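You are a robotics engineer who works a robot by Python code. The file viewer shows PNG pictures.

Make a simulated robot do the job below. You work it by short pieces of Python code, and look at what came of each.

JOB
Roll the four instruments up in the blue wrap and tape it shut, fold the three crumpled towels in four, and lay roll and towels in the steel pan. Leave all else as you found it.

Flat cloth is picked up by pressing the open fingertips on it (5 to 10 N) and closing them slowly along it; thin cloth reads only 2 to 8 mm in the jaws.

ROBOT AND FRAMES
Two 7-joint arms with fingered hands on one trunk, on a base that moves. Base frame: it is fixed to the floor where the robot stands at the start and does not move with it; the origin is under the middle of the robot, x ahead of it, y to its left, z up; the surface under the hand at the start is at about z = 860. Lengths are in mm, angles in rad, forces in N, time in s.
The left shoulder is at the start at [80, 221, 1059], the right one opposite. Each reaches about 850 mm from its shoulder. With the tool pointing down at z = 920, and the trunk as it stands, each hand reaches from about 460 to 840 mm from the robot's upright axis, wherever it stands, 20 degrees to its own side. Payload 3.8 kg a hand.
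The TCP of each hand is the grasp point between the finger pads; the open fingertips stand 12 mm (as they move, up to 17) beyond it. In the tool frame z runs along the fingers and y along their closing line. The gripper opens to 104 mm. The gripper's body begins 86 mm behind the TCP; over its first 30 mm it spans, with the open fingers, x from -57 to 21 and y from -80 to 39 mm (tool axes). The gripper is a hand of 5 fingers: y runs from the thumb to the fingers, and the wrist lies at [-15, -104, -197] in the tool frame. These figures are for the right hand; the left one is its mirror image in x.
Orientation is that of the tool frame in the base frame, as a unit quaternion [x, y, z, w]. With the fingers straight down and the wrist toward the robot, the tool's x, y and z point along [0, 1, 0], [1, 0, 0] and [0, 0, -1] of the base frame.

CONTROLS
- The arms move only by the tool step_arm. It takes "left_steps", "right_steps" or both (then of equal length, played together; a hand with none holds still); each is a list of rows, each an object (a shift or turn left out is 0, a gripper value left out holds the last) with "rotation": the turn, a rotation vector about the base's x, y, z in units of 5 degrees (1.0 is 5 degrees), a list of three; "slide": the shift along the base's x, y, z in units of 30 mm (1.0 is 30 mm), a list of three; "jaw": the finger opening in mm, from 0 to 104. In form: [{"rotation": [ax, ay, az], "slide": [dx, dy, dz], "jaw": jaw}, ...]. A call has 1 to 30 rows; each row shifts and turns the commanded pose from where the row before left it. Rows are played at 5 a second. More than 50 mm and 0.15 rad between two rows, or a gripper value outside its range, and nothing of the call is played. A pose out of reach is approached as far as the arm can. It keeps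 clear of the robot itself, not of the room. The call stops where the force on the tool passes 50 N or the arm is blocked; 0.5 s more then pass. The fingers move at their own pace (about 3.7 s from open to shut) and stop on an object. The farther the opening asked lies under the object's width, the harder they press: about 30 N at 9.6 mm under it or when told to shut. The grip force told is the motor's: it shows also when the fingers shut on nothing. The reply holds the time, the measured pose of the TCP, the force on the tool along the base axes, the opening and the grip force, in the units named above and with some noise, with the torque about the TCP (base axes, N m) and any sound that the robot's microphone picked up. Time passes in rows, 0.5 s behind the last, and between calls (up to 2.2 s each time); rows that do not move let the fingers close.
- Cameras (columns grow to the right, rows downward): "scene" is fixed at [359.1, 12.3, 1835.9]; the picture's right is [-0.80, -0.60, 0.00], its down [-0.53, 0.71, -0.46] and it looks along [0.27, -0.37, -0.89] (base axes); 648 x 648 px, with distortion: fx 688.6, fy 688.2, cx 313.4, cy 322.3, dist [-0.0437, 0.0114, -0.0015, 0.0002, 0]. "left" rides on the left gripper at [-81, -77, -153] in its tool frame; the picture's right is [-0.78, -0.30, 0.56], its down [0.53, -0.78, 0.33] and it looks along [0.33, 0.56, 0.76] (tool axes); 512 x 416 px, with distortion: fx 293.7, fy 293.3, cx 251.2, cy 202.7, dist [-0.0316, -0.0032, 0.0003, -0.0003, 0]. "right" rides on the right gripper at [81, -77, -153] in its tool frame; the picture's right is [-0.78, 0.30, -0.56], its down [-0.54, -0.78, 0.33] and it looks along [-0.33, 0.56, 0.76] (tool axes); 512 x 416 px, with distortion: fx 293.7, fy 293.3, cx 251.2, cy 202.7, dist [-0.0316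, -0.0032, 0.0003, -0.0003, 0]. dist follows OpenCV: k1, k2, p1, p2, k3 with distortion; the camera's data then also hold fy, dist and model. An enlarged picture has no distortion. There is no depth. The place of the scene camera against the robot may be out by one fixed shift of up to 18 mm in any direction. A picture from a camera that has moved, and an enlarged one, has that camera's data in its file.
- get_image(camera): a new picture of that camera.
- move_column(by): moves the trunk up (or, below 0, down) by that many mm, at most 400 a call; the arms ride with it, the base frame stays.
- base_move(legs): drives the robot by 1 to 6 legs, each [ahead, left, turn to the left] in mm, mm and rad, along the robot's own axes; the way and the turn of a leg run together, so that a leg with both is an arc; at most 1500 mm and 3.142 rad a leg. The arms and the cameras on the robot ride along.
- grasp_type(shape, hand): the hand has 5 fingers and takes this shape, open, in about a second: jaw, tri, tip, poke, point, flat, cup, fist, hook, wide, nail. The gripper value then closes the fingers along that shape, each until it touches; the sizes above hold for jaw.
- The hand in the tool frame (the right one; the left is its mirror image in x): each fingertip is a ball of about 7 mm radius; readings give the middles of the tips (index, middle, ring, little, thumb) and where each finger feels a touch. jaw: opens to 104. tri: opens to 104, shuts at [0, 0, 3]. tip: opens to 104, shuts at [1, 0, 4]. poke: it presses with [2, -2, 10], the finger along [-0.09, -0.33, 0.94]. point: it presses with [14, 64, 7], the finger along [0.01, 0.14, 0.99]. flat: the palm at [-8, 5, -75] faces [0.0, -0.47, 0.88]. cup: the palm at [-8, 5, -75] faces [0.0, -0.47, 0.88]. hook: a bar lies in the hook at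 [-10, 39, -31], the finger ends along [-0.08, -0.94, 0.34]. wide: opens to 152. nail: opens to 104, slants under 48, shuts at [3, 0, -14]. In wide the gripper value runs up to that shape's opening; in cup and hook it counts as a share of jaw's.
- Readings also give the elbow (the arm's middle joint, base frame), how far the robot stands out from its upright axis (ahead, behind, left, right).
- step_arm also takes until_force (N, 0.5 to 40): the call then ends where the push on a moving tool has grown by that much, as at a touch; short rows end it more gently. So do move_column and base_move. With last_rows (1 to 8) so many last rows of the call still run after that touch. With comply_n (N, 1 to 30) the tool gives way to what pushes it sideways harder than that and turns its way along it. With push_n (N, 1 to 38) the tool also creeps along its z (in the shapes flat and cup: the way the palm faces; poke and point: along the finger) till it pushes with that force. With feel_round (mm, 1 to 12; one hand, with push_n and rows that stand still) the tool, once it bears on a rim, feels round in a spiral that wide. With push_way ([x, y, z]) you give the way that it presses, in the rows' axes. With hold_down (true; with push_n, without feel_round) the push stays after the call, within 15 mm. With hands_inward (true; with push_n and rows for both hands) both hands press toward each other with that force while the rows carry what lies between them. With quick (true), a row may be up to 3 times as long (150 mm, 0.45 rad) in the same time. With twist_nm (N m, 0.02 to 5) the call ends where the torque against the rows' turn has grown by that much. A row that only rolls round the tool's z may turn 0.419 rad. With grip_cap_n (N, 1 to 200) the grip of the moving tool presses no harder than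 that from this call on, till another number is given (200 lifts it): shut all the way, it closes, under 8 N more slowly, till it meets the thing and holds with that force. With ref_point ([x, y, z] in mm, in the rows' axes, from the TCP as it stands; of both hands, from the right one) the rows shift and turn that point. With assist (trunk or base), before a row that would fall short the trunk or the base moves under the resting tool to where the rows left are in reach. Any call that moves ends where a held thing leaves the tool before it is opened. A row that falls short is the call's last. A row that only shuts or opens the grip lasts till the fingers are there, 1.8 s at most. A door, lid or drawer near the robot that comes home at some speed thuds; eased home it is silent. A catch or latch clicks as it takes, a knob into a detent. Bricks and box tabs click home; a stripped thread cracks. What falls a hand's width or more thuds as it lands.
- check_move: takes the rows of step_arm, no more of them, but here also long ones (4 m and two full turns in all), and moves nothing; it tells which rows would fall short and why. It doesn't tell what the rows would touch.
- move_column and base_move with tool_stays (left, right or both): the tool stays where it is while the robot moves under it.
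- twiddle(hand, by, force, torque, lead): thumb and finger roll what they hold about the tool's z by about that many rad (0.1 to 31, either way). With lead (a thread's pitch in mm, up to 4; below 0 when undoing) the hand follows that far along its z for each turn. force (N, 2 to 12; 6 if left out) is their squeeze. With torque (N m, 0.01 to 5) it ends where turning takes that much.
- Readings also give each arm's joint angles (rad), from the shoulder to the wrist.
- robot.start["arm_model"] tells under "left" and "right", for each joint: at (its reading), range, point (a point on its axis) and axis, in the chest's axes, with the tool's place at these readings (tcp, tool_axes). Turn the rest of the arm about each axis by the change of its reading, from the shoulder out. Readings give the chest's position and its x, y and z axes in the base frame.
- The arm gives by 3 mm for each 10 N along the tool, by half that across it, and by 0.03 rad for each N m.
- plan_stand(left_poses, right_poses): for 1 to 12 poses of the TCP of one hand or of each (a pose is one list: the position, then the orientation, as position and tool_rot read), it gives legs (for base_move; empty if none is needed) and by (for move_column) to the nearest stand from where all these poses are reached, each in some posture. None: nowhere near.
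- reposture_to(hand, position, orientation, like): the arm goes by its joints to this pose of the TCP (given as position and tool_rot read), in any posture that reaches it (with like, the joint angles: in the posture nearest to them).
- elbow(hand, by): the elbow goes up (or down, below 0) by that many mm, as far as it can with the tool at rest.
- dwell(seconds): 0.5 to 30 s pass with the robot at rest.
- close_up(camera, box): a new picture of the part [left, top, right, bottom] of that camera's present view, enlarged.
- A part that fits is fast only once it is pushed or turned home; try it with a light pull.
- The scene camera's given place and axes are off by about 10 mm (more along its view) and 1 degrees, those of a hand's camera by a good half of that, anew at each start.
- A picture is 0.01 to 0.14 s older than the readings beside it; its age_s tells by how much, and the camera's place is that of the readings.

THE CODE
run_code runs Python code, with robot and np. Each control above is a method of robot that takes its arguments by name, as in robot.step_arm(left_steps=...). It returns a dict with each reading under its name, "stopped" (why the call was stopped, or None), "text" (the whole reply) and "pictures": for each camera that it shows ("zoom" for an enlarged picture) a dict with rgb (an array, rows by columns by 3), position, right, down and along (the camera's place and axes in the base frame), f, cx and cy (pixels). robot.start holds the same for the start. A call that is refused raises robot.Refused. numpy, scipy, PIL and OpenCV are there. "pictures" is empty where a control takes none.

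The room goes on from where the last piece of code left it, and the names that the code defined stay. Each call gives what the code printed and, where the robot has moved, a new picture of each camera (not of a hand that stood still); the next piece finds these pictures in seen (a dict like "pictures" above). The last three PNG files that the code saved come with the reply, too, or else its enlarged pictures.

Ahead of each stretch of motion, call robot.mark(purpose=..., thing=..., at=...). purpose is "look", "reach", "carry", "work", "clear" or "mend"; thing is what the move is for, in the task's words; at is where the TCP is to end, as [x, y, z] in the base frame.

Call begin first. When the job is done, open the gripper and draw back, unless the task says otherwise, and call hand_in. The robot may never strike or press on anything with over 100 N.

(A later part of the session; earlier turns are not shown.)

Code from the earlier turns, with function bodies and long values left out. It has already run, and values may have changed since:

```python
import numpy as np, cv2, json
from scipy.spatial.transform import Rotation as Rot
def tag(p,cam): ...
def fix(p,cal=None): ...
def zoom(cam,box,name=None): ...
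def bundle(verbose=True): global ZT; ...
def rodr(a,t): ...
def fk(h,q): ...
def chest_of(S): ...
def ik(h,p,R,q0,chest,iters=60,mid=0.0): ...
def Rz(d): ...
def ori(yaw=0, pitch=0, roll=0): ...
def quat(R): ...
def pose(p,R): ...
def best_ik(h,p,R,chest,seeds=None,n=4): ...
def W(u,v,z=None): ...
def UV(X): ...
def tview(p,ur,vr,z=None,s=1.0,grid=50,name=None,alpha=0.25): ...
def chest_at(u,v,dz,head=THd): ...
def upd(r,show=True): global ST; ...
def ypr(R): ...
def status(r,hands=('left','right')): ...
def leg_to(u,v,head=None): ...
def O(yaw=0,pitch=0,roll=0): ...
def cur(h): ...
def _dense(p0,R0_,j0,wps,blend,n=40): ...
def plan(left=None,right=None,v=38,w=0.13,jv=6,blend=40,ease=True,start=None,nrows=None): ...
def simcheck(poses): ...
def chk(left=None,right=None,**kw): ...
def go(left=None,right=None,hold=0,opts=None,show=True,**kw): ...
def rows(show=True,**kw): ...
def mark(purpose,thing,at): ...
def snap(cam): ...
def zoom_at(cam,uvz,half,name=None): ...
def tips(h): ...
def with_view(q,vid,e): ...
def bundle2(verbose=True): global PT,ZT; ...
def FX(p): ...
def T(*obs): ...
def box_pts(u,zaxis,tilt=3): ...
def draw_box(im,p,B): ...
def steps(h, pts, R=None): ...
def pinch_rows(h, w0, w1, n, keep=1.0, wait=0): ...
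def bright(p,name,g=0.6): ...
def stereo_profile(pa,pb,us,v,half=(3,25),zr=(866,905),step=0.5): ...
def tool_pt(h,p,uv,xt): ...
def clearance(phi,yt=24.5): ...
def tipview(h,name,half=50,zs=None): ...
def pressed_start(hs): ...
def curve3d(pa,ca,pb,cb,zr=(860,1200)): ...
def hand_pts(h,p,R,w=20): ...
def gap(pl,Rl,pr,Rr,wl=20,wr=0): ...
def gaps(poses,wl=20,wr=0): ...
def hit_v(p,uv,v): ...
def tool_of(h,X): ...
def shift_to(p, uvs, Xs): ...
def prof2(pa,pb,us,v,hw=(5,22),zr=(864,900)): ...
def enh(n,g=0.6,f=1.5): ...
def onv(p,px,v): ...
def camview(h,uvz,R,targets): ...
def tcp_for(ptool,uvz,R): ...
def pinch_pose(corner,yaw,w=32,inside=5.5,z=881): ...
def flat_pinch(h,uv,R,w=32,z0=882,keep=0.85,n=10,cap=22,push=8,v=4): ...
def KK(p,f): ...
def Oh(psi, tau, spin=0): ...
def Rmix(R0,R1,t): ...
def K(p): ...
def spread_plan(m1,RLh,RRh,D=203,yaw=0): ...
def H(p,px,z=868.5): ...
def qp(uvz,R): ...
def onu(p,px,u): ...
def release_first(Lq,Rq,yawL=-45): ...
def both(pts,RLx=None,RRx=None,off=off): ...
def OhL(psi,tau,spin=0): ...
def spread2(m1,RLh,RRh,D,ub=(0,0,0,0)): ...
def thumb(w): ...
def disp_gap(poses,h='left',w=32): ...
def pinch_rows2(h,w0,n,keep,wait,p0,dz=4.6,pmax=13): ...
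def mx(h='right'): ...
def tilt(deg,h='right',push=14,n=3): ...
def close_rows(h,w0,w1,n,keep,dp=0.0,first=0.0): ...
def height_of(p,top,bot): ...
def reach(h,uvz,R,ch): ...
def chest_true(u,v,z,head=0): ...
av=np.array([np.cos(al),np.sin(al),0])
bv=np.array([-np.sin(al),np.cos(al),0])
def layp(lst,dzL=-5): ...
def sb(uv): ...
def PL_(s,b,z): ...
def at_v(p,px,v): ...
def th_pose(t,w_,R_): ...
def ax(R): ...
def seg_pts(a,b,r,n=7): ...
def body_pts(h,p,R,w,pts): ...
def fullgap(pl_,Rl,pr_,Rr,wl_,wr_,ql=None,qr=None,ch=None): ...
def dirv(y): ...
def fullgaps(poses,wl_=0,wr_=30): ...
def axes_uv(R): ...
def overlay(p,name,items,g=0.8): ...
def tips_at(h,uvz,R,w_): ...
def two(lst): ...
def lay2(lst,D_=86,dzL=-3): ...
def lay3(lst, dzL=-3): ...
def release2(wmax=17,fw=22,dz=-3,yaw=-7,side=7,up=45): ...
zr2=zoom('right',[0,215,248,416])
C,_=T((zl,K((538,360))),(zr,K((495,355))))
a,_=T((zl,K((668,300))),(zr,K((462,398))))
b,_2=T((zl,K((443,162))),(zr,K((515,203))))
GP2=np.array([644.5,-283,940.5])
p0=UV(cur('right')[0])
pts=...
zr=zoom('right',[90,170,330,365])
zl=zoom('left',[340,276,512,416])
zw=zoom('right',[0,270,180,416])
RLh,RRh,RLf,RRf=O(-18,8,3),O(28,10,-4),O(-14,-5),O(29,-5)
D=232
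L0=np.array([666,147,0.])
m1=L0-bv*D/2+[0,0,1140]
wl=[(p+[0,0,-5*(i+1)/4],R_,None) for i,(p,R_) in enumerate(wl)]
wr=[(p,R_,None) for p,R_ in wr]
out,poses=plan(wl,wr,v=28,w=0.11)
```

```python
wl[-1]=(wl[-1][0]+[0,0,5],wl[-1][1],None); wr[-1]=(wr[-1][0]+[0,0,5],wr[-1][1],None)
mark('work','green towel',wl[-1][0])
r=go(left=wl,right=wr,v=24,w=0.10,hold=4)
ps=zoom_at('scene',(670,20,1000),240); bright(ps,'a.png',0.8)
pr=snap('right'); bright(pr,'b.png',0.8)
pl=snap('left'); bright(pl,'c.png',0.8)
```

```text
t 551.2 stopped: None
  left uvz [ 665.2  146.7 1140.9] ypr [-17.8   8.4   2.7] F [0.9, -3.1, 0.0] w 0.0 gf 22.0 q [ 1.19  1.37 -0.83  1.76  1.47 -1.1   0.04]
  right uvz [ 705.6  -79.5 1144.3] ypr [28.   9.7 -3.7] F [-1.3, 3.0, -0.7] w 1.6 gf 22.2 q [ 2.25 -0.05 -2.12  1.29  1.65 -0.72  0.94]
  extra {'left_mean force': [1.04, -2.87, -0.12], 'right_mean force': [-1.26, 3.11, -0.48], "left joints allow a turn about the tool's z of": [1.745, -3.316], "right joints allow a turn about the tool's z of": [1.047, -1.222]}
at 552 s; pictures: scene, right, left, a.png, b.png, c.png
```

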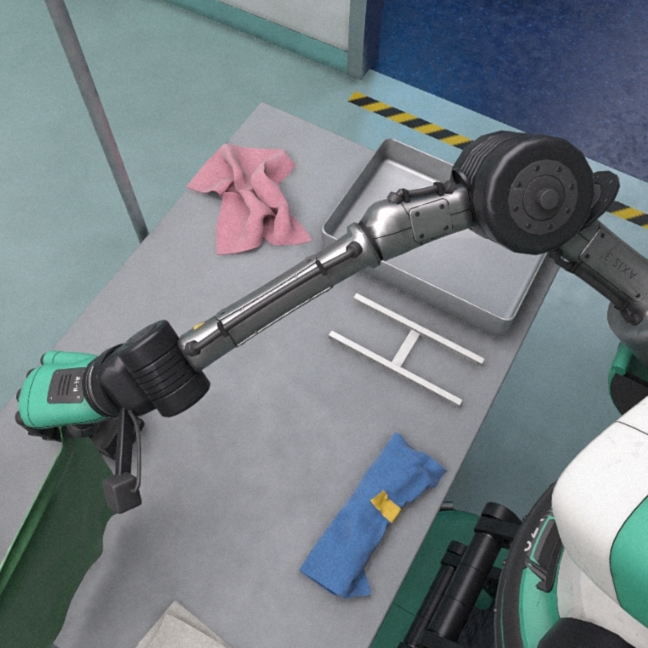

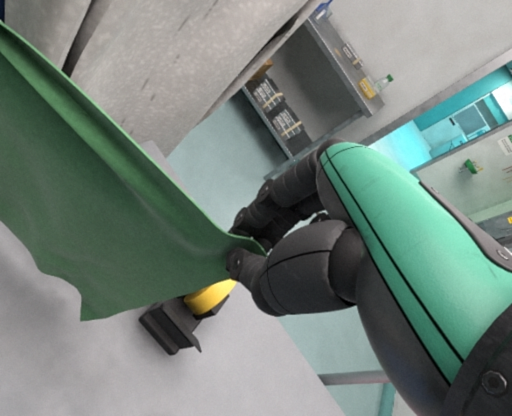

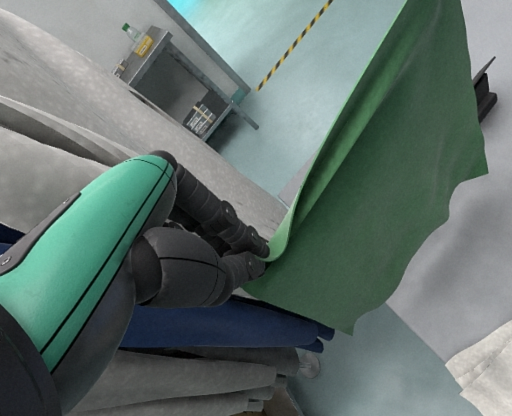

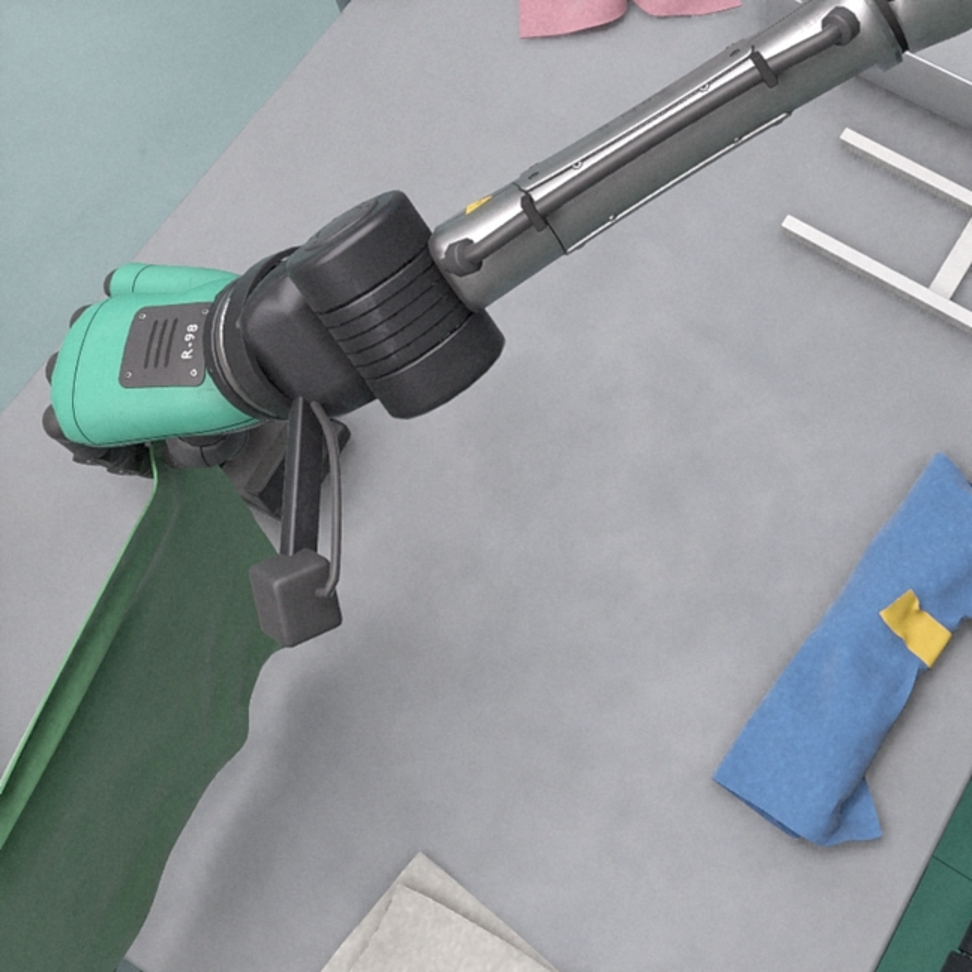

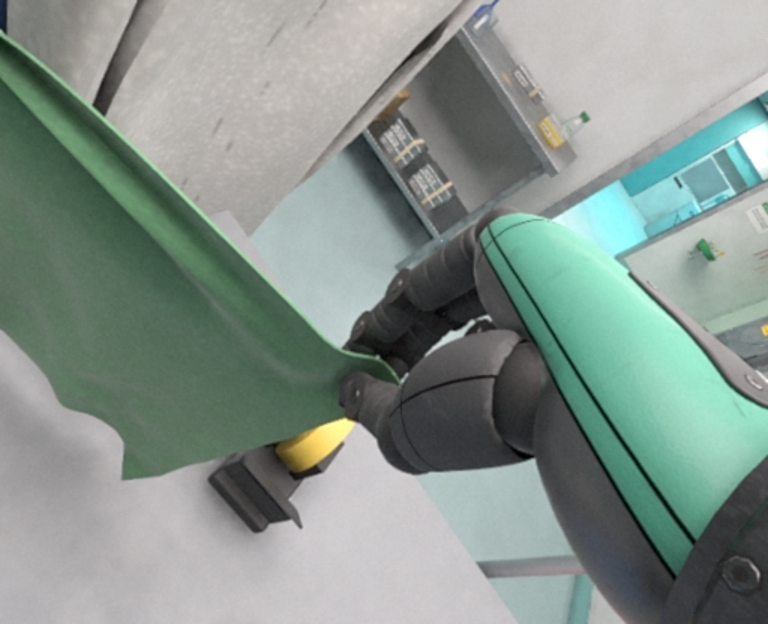

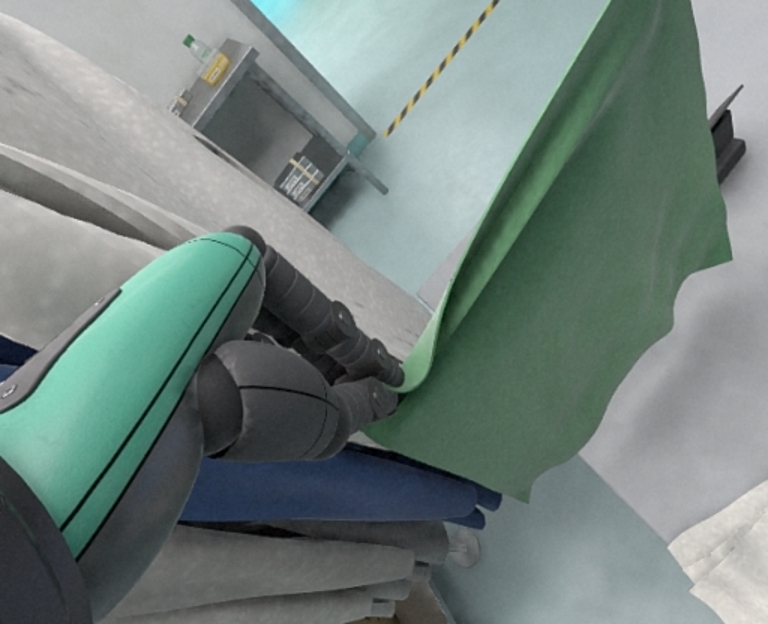

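```python
BR,_=T((pl,K((732,260))),(pr,K((123,479)))); print('BR',BR,_)
print('bump',T((pl,K((672,328))),(pr,K((62,405)))),T((pl,K((672,328))),(ps,K((247,737)))))
for z_ in [880,895,910]: print(z_,H(pl,K((528,502)),z_),H(pl,K((575,455)),z_))
D=224
wl,wr=layp([(-12,1132,0),(-38,1105,0),(-90,1056,0),(-154,992,0)])
out,poses=plan(wl,wr,v=20); print(fullgaps(poses,0,2)); chk(wl,wr,v=20)
```

```text
BR [689.7 -63.  899.4] [4.1 4.1]
bump (array([684. ,   6.2, 902.7]), array([4.8, 4.8])) (array([693.2,   3.9, 887. ]), array([1.5, 1.5]))
880 [678.5 192. ] [679.6 134.4]
895 [673.5 188.2] [674.6 132.8]
910 [668.5 184.3] [669.5 131.1]
([87, 83, 80, 79, 79, 79, 79, 79, 79, 79, 79, 79, 79], [0.17, 0.43])
 sim left err 0.0 margin 0.17 q [ 0.9   1.94 -1.19  2.34  1.18 -0.43  0.4 ] elbow [ 107.  273. 1295.]
 sim right err 0.0 margin 0.4 q [ 1.6   0.23 -1.74  1.94  0.65 -1.27  1.41] elbow [ 451. -491. 1220.]
 rows 12
every row is in reach
left fingertips at the last pose, as now bent (base frame): [[506.0, 158.0, 982.0], [508.0, 175.0, 983.0], [508.0, 192.0, 988.0], [512.0, 206.0, 1001.0], [501.0, 166.0, 984.0]]
right fingertips at the last pose, as now bent (base frame): [[566.0, -44.0, 990.0], [573.0, -60.0, 992.0], [579.0, -76.0, 994.0], [585.0, -89.0, 1008.0], [560.0, -56.0, 992.0]]
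at 552 s; pictures: scene
```

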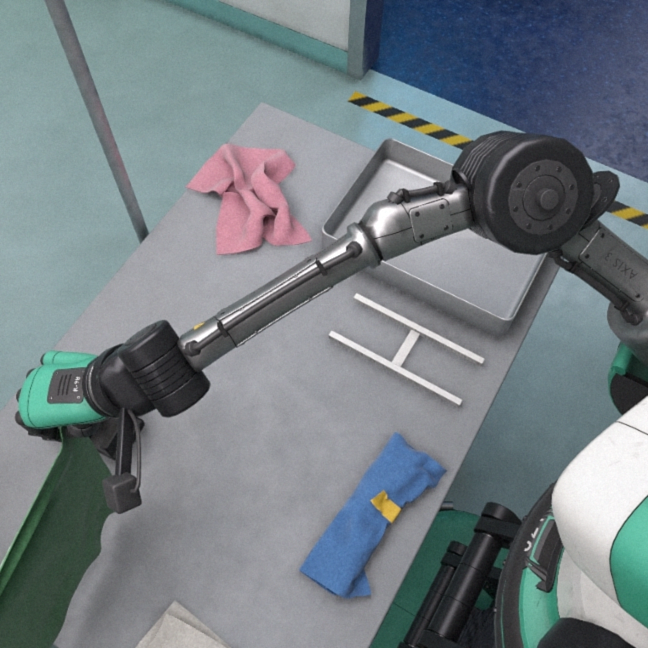

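```python
pr=snap('right'); bright(pr,'a.png',0.8)
pl=snap('left'); bright(pl,'b.png',0.8)
ps=zoom('scene',[0,420,228,648]); bright(ps,'c.png',0.8)
```

```text
at 552 s; pictures: a.png, b.png, c.png
```

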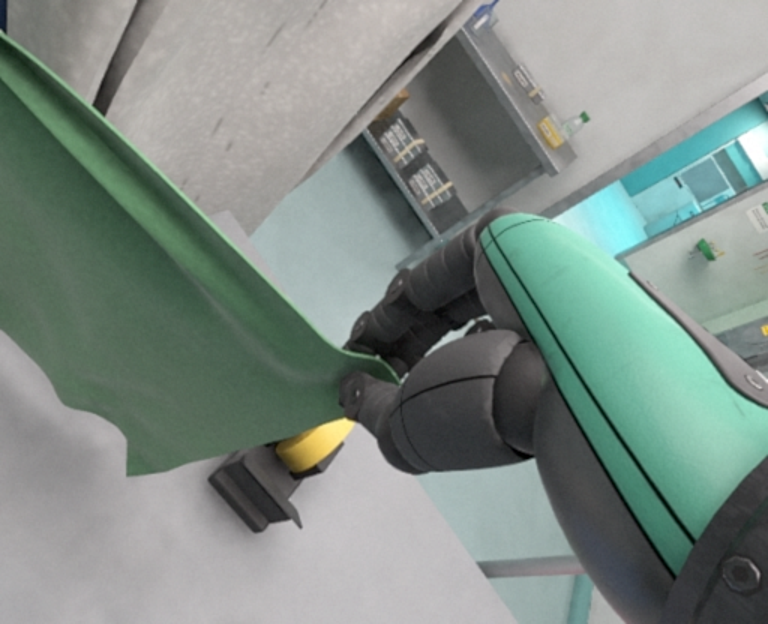

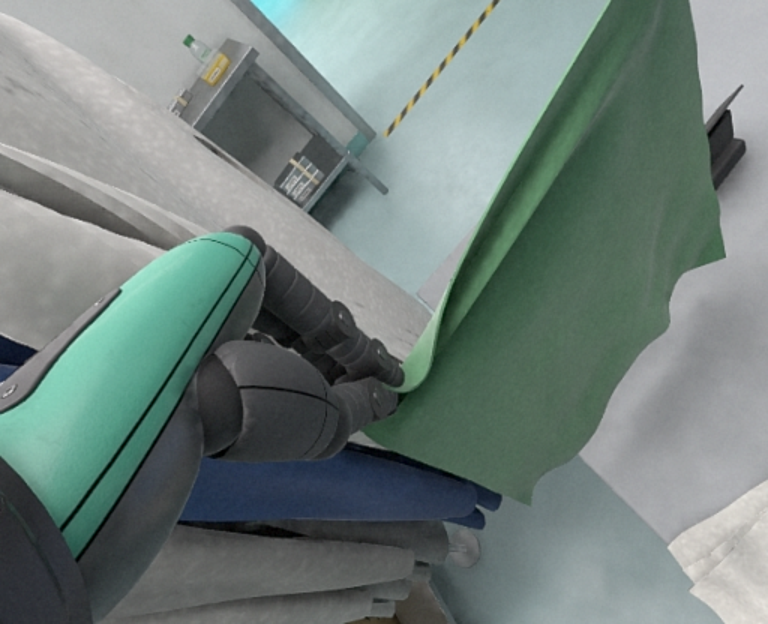

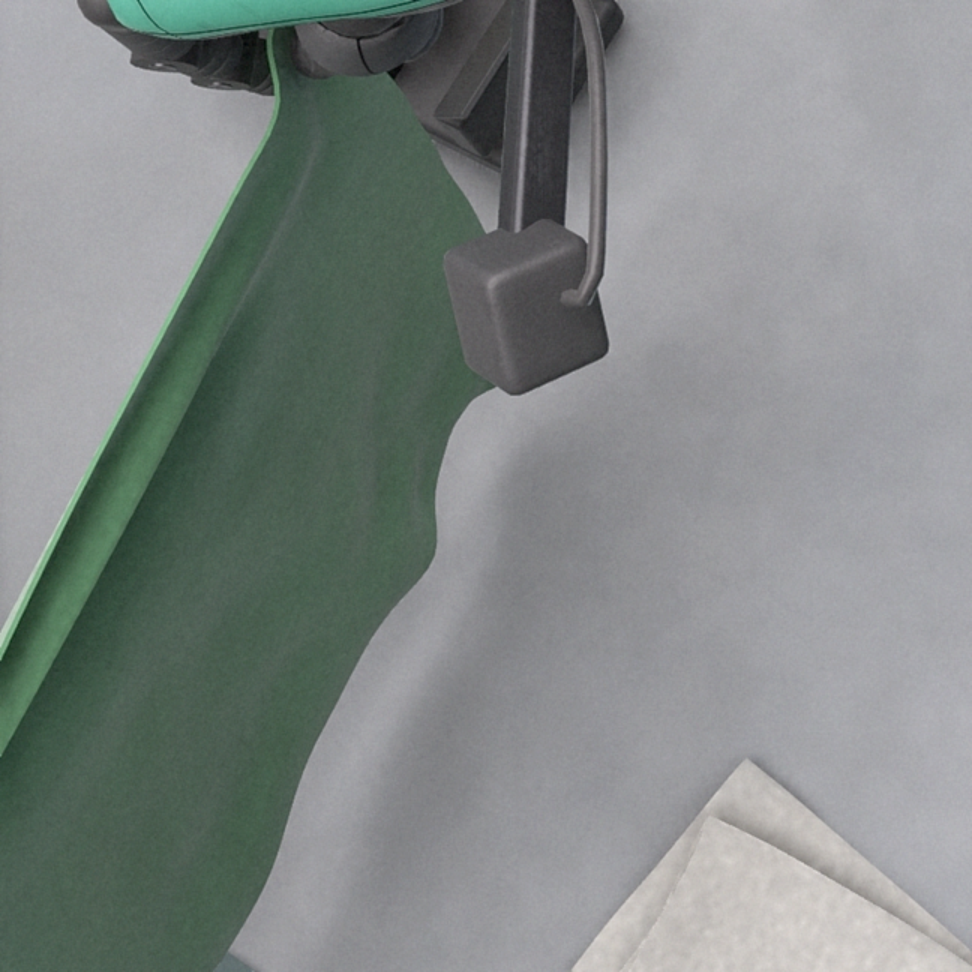

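```python
L0=np.array([668,142,0.])
wl,wr=layp([(-4,1140,0),(-14,1125,0),(-40,1098,0),(-90,1051,0),(-152,991,0)],dzL=-17)
r=go(left=wl,right=wr,v=19,hold=1)
ps=zoom('scene',[0,400,248,648]); bright(ps,'a.png',0.8)
pr=snap('right'); bright(pr,'b.png',0.8)
pl=snap('left'); bright(pl,'c.png',0.8)
```

```text
t 555.9 stopped: None
  left uvz [518.3 115.2 974.2] ypr [-18.    7.8   3.2] F [0.6, -1.7, 0.1] w 0.0 gf 22.0 q [ 0.9   1.9  -1.21  2.33  1.09 -0.44  0.46]
  right uvz [ 557.9 -106.9  991.2] ypr [27.6 10.4 -3.9] F [-0.9, 1.9, -0.6] w 1.6 gf 21.7 q [ 1.94  0.15 -2.    1.95  0.79 -1.06  1.66]
  extra {"left joints allow a turn about the tool's z of": [0.0, -2.443], "right joints allow a turn about the tool's z of": [1.92, -0.698]}
at 556 s; pictures: scene, right, left, a.png, b.png, c.png
```

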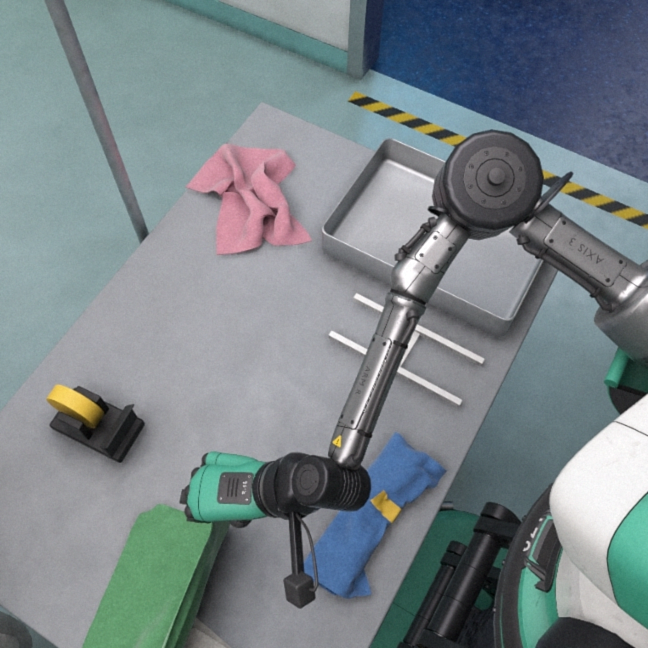

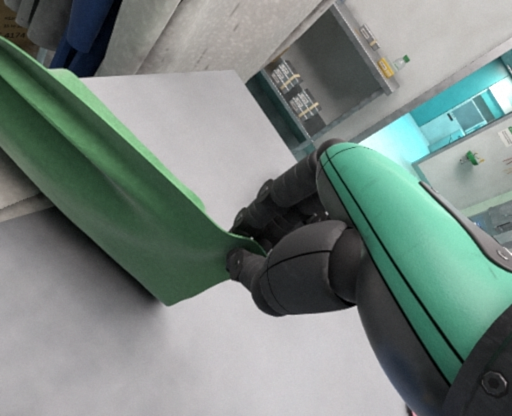

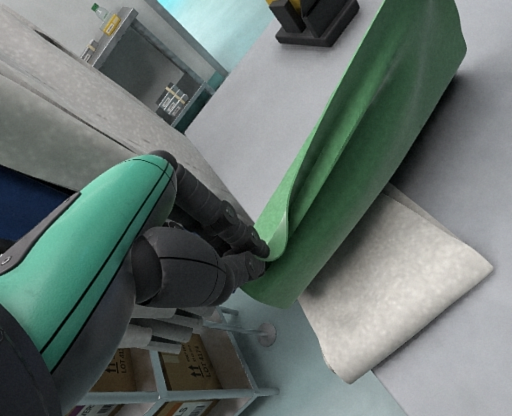

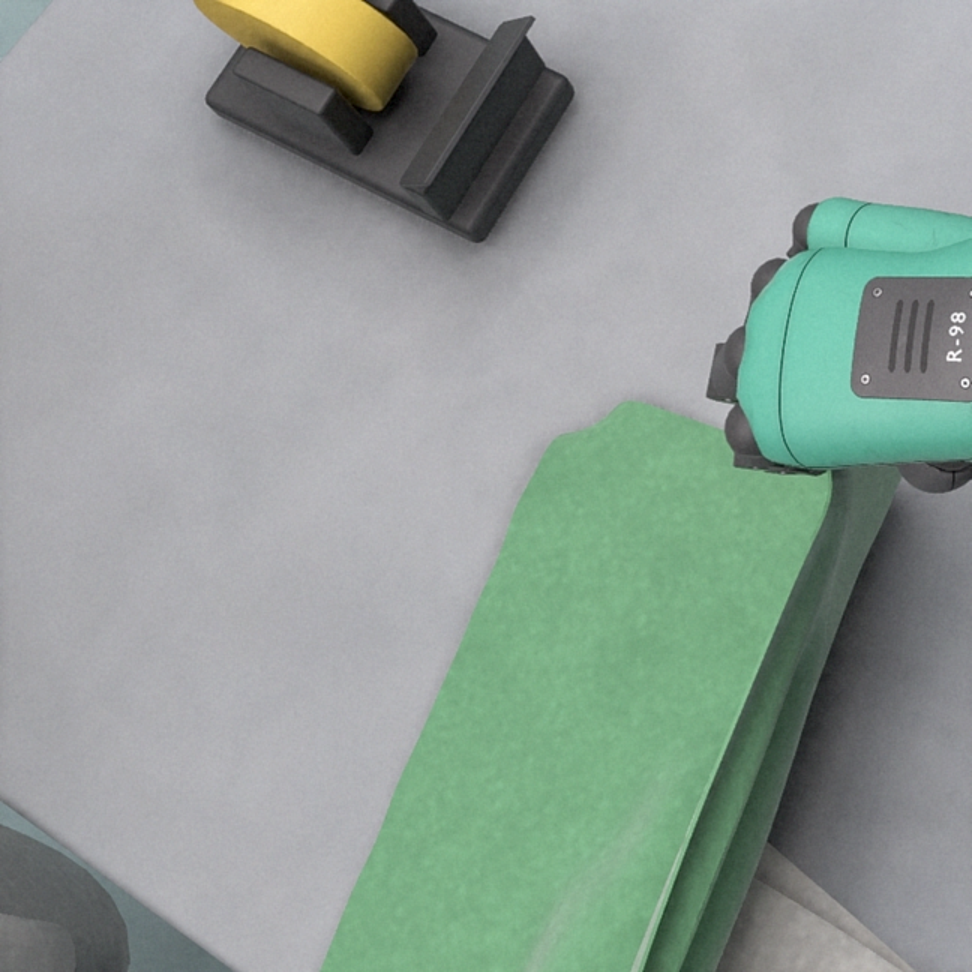

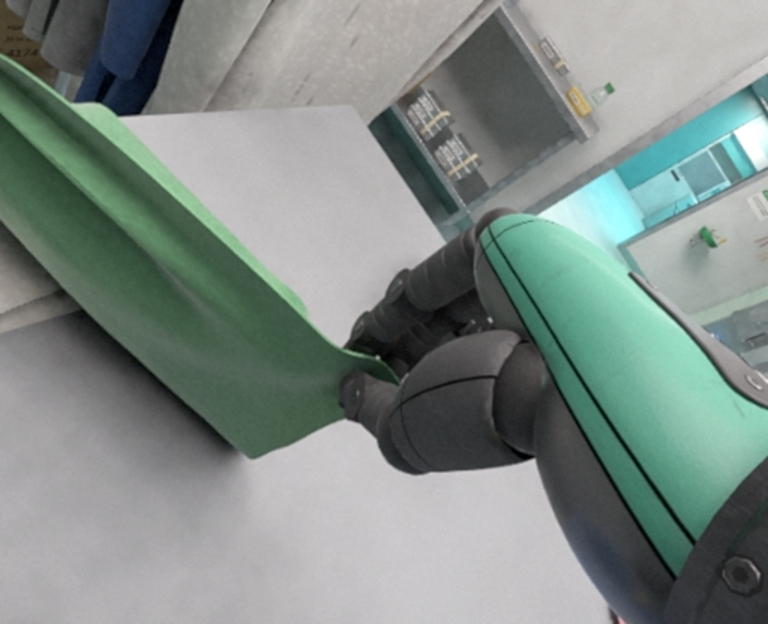

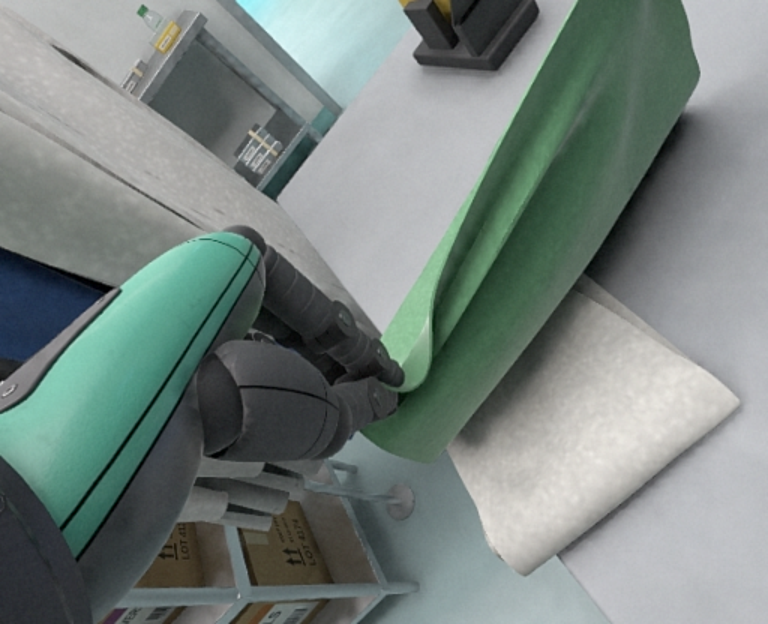

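```python
z=zoom_at('scene',(650,-80,868),55); bright(z,'a.png',0.8)
print([H(ps,K(p),868) for p in [(322,970),(430,710),(515,510),(555,437),(595,428),(628,402),(660,407),(722,432)]])
print([H(pr,K(p),868) for p in [(78,103),(100,103),(120,116),(300,300)]], H(pl,K((385,330)),868),H(pl,K((440,240)),868))
z=zoom('right',[130,140,260,246]); bright(z,'b.png',0.8)
```

```text
[array([642.9, 114.5]), array([664.2,  31.5]), array([681.4, -37.7]), array([685.1, -65.9]), array([674.5, -76.1]), array([669.9, -89.9]), array([658.6, -94.6]), array([633.7, -99. ])]
[array([606.6, 136. ]), array([621.4, 135.5]), array([629.5, 124.1]), array([674.8, -52.4])] [645.5 126.5] [665.4  43.8]
at 556 s; pictures: a.png, b.png
```

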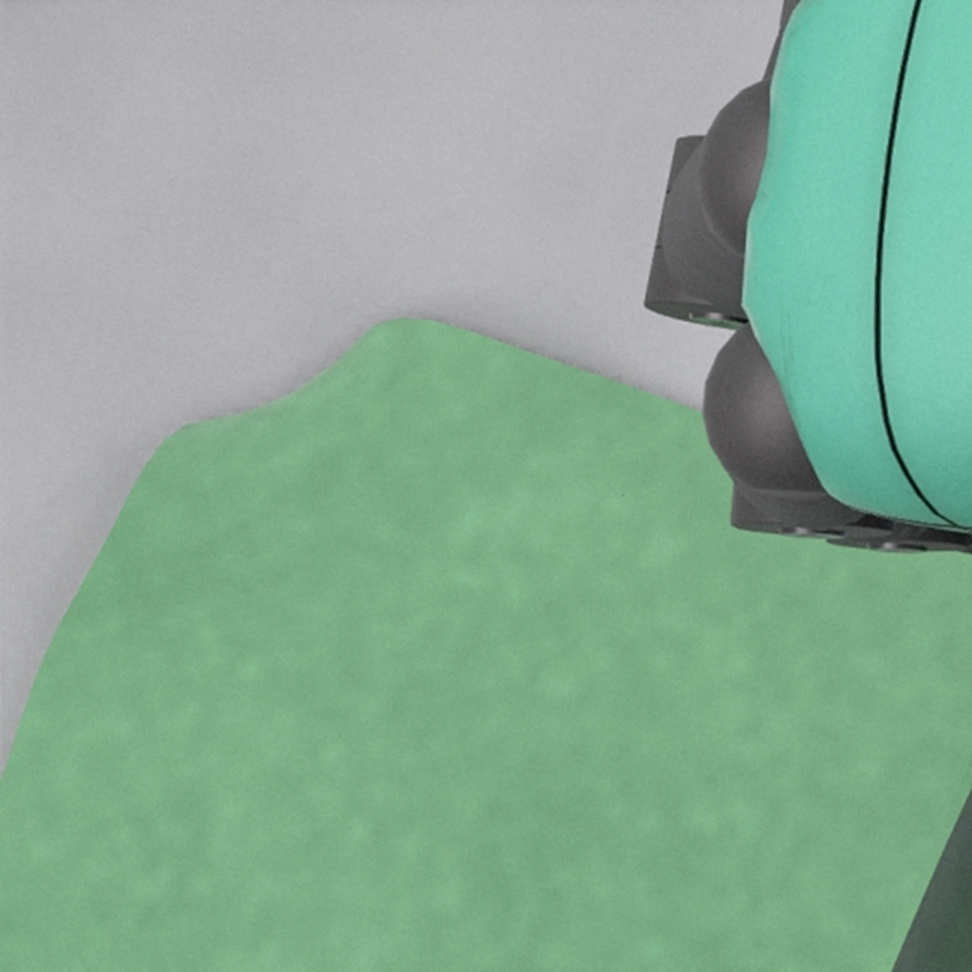

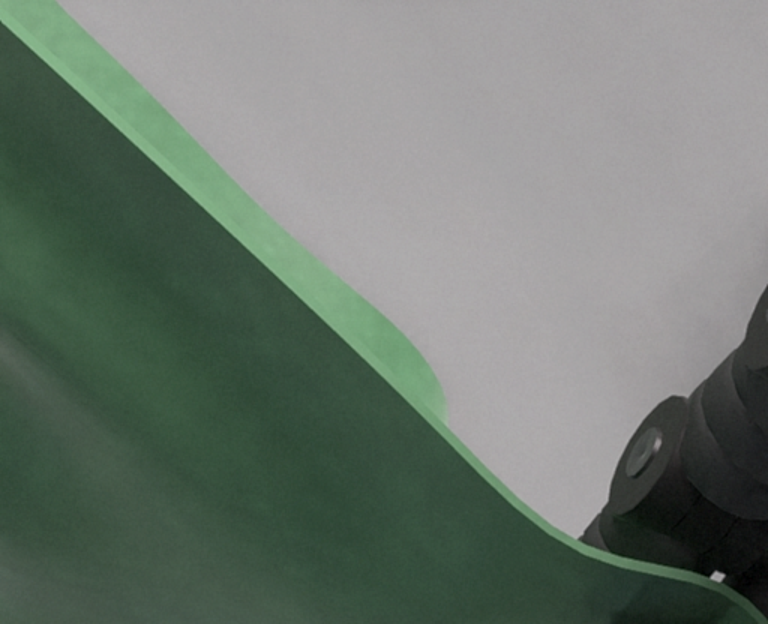

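```python
Lf=np.array([611,139.5,880.]); Rf=np.array([667,-77,884.])
Lc=UV(cur('left')[0]); Rc=UV(cur('right')[0])
def mixp(c,f,t,z): p=c+(f-c)*t; p[2]=z; return p
wl=[(mixp(Lc,Lf,t,z),Rmix(RLh,Rz(3)@RLf,k),None) for t,z,k in [(0.2,950,0.3),(0.55,921,0.7),(0.82,898,1),(1,883,1)]]
wr=[(mixp(Rc,Rf,t,z),Rmix(RRh,Rz(3)@RRf,k),None) for t,z,k in [(0.2,962,0.3),(0.55,928,0.7),(0.82,902,1),(1,886,1)]]
out,poses=plan(wl,wr,v=16); print(fullgaps(poses,0,2),disp_gap(poses,'right',2),np.linalg.norm(poses['left'][0]-poses['right'][0],axis=1).round(0))
r=go(left=wl,right=wr,v=16,hold=1)
ps=zoom('scene',[40,440,248,648]); bright(ps,'a.png',0.8)
pr=snap('right'); bright(pr,'b.png',0.8)
pl=snap('left'); bright(pl,'c.png',0.8)
```

```text
([81, 80, 78, 76, 73, 71, 69, 67, 65, 63, 63, 63], [0.18, 0.38]) [152, 145, 130, 115, 100, 86, 73, 61, 48, 36, 24, 18] [226. 226. 226. 225. 225. 225. 225. 224. 224. 224. 224. 224.]
t 558.7 stopped: None
  left uvz [610.7 139.2 882.4] ypr [-11.   -5.1  -0. ] F [0.3, -1.9, 0.5] w 0.0 gf 21.7 q [ 0.88  1.36 -1.14  1.78  1.19 -0.76  0.32]
  right uvz [667.1 -77.  886.3] ypr [32.1 -5.1 -0.1] F [-1.0, 2.0, 0.2] w 1.6 gf 22.3 q [ 1.54 -0.06 -1.9   1.09  1.22 -0.81  0.82]
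  extra {"left joints allow a turn about the tool's z of": [2.793, -2.967], "right joints allow a turn about the tool's z of": [0.873, -0.873]}
at 559 s; pictures: scene, right, left, a.png, b.png, c.png
```

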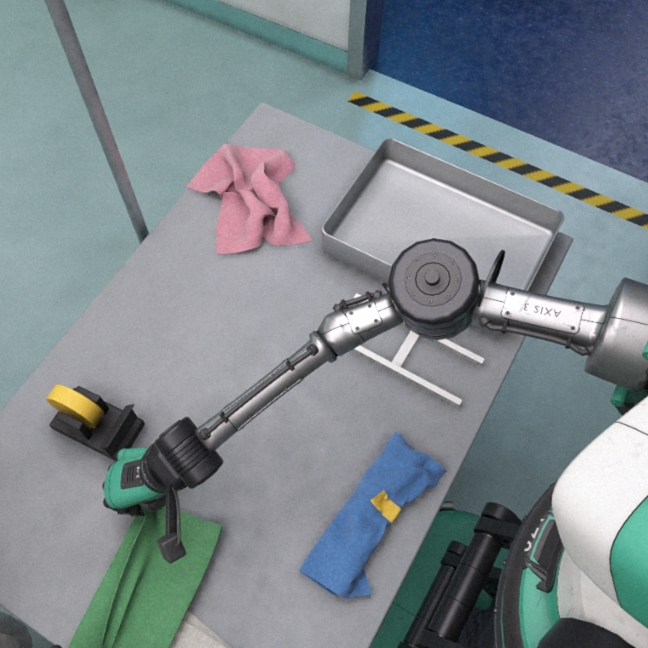

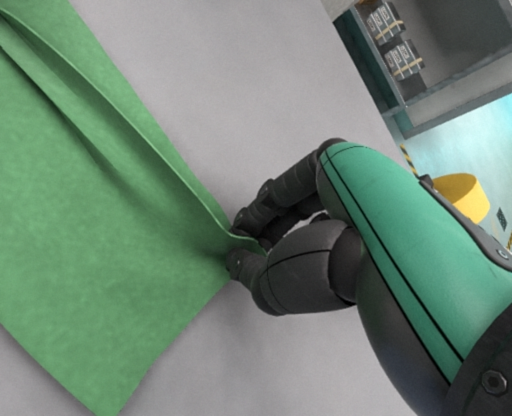

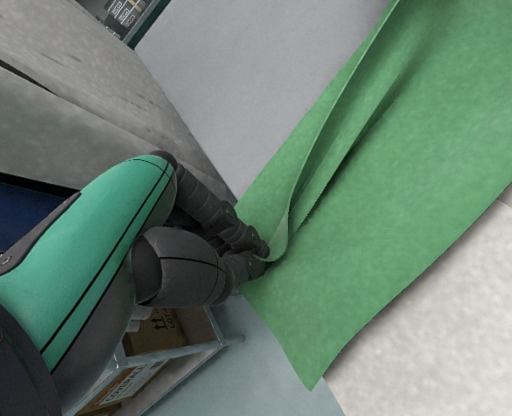

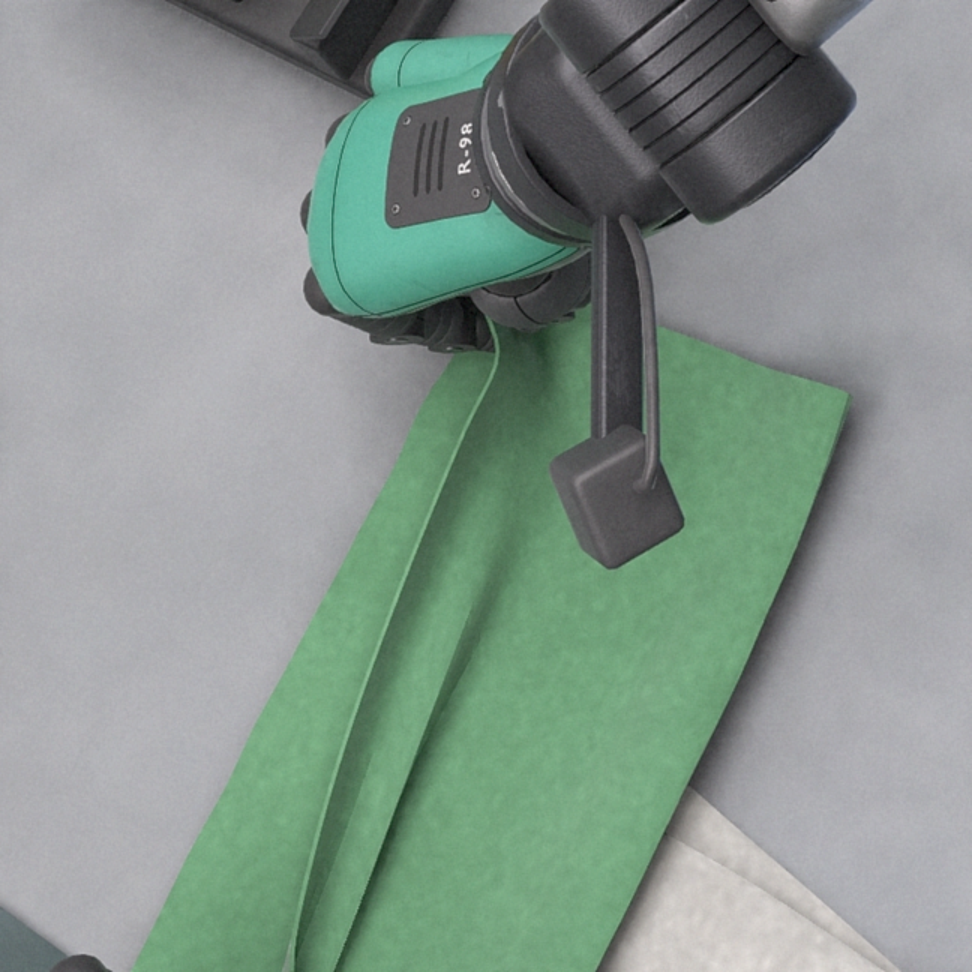

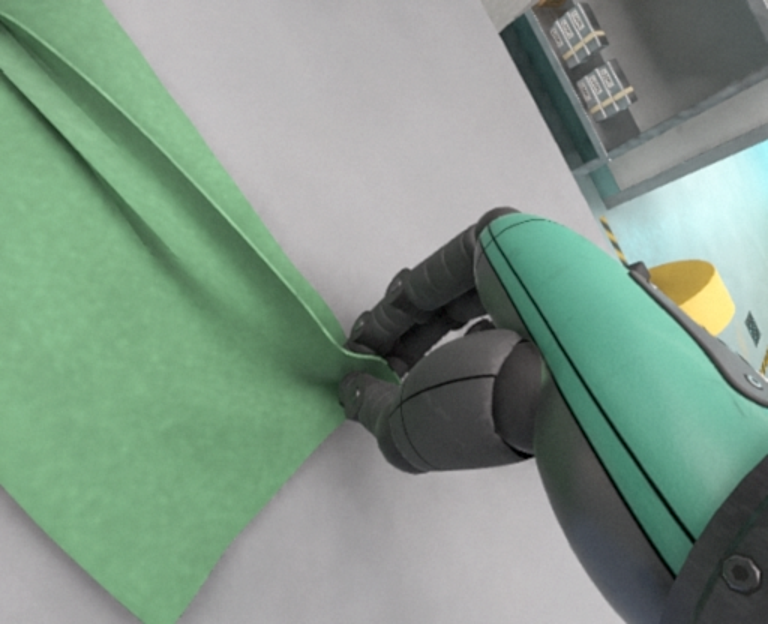

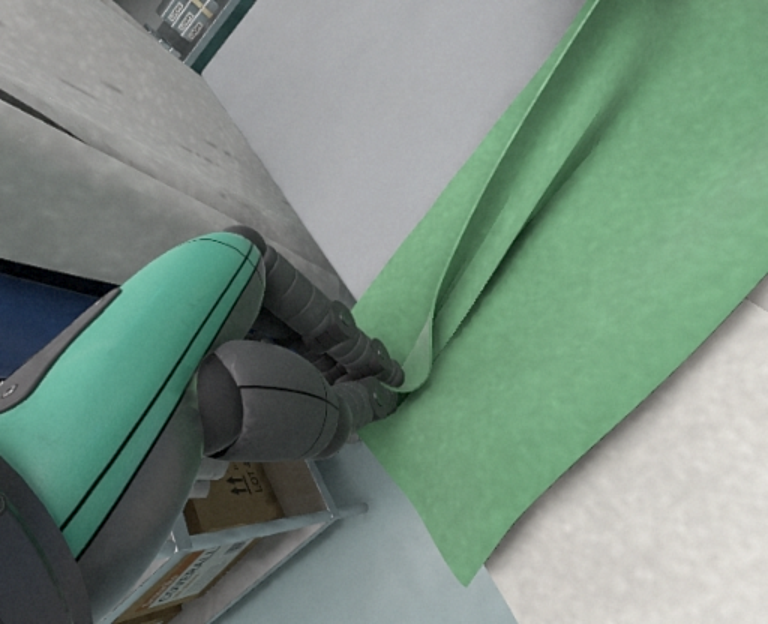

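```python
print('scene fold',[H(ps,K(p),z) for p,z in [((850,395),872),((760,630),874),((690,788),878),((598,970),884)]],'low edge',[H(ps,K(p),868) for p in [(420,408),(290,665),(135,970)]],'right edge',[H(ps,K(p),872) for p in [(660,325),(760,370)]])
print('left: fold',[H(pl,K(p),z) for p,z in [((467,585),884),((545,490),886),((660,385),886),((765,275),878)]],'low edge',[H(pl,K(p),868) for p in [(355,308),(450,180),(545,62)]],'left edge',[H(pl,K(p),z) for p,z in [((360,435),870),((415,510),878)]])
print('right: low edge',[H(pr,K(p),868) for p in [(105,2),(215,155),(340,320)]],'fold',[H(pr,K(p),874) for p in [(2,487),(145,622)]],'right edge',[H(pr,K(p),872) for p in [(345,420),(180,620)]])
z=zoom('left',[210,130,380,330]); bright(z,'a.png',0.7)
print(tips('left'),tips('right'))
```

```text
scene fold [array([ 575.3, -111.1]), array([559. , -41.9]), array([550.4,   3.4]), array([543.5,  54.2])] low edge [array([686.2, -40.5]), array([672.8,  37.4]), array([658.3, 123.1])] right edge [array([637.3, -98.2]), array([ 603.1, -103. ])]
left: fold [array([533.2, 148.1]), array([542.6, 106. ]), array([547. ,  57.8]), array([553.9,  12.3])] low edge [array([659.8, 132.8]), array([674.6,  55.2]), array([684., -13.])] left edge [array([605.4, 164.1]), array([563.7, 154.3])]
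right: low edge [array([654.2, 115.6]), array([667.1,  38.8]), array([684.7, -50.7])] fold [array([555. , -46.7]), array([ 568.6, -104. ])] right edge [array([661.4, -89.3]), array([ 576.6, -111.3])]
[[613.6 132.8 877.2]
 [614.4 150.1 877.4]
 [615.8 166.1 882.6]
 [621.7 180.6 894.4]
 [609.2 140.6 880. ]] [[ 671.3  -67.3  881.5]
 [ 678.5  -83.5  883.2]
 [ 684.6  -99.4  885. ]
 [ 693.9 -110.6  898.4]
 [ 666.1  -79.5  885.4]]
at 559 s; pictures: a.png
```

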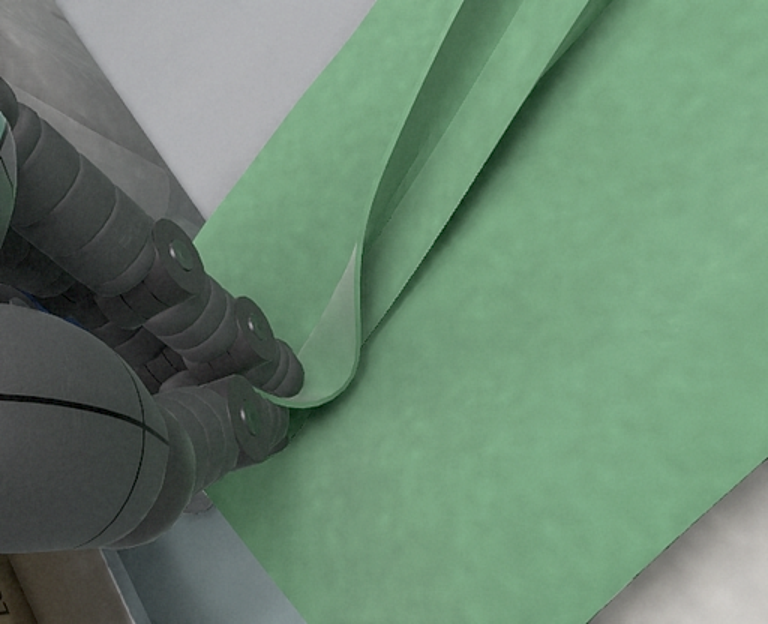

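```python
def release1(h,wmax,fw,yaw,dz=-1,up=40,back=0):
    p,R=cur(h); p=UV(p); y=axes_uv(R)[1].copy(); y[2]=0; a=dirv(yaw)
    pts=[(p+[0,0,dz]+y*3,8),(p+[0,0,dz]+y*7,16),(p+[0,0,dz]+y*(wmax/2-1),wmax)]
    e=pts[-1][0]; pts+=[(e,None)]
    for f,u,bk in [(0.25,0,0),(0.6,0,0),(0.9,2,0),(1.05,10,0),(1.1,up*0.6,0.3),(1.1,up,1)]: pts.append((e+a*(fw*f-back*bk)+[0,0,u],None))
    return pts
PL=release1('left',24,30,8); PR=release1('right',20,14,40,back=8)
RR_=cur('right')[1]
print(disp_gap({'right':([W(*x[0]) for x in PR],[Rot.from_matrix(RR_)]*len(PR))},'right',20))
mark('clear','green towel',PL[-1][0])
r=rows(left_steps=steps('left',PL),right_steps=steps('right',PR))
ps=zoom('scene',[40,440,248,648]); bright(ps,'a.png',0.8)
pr=snap('right'); bright(pr,'b.png',0.8)
pl=snap('left'); bright(pl,'c.png',0.8)
```

```text
[13, 10, 9, 9, 8, 8, 9, 9, 9, 8]
t 561.3 stopped: None
  left uvz [654.9 143.1 921.4] ypr [-10.9  -5.1   0.1] F [-0.2, 0.0, -0.2] w 24.2 gf 0.1 q [ 0.98  1.26 -1.09  1.65  1.26 -0.9   0.22]
  right uvz [681.4 -67.9 925.6] ypr [32.  -5.1 -0.3] F [-0.2, 0.2, -0.3] w 19.5 gf 0.1 q [ 1.43 -0.06 -1.6   1.03  1.07 -1.    0.66]
  extra {"left joints allow a turn about the tool's z of": [1.571, -2.967], "right joints allow a turn about the tool's z of": [0.873, -0.873]}
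at 561 s; pictures: scene, right, left, a.png, b.png, c.png
```

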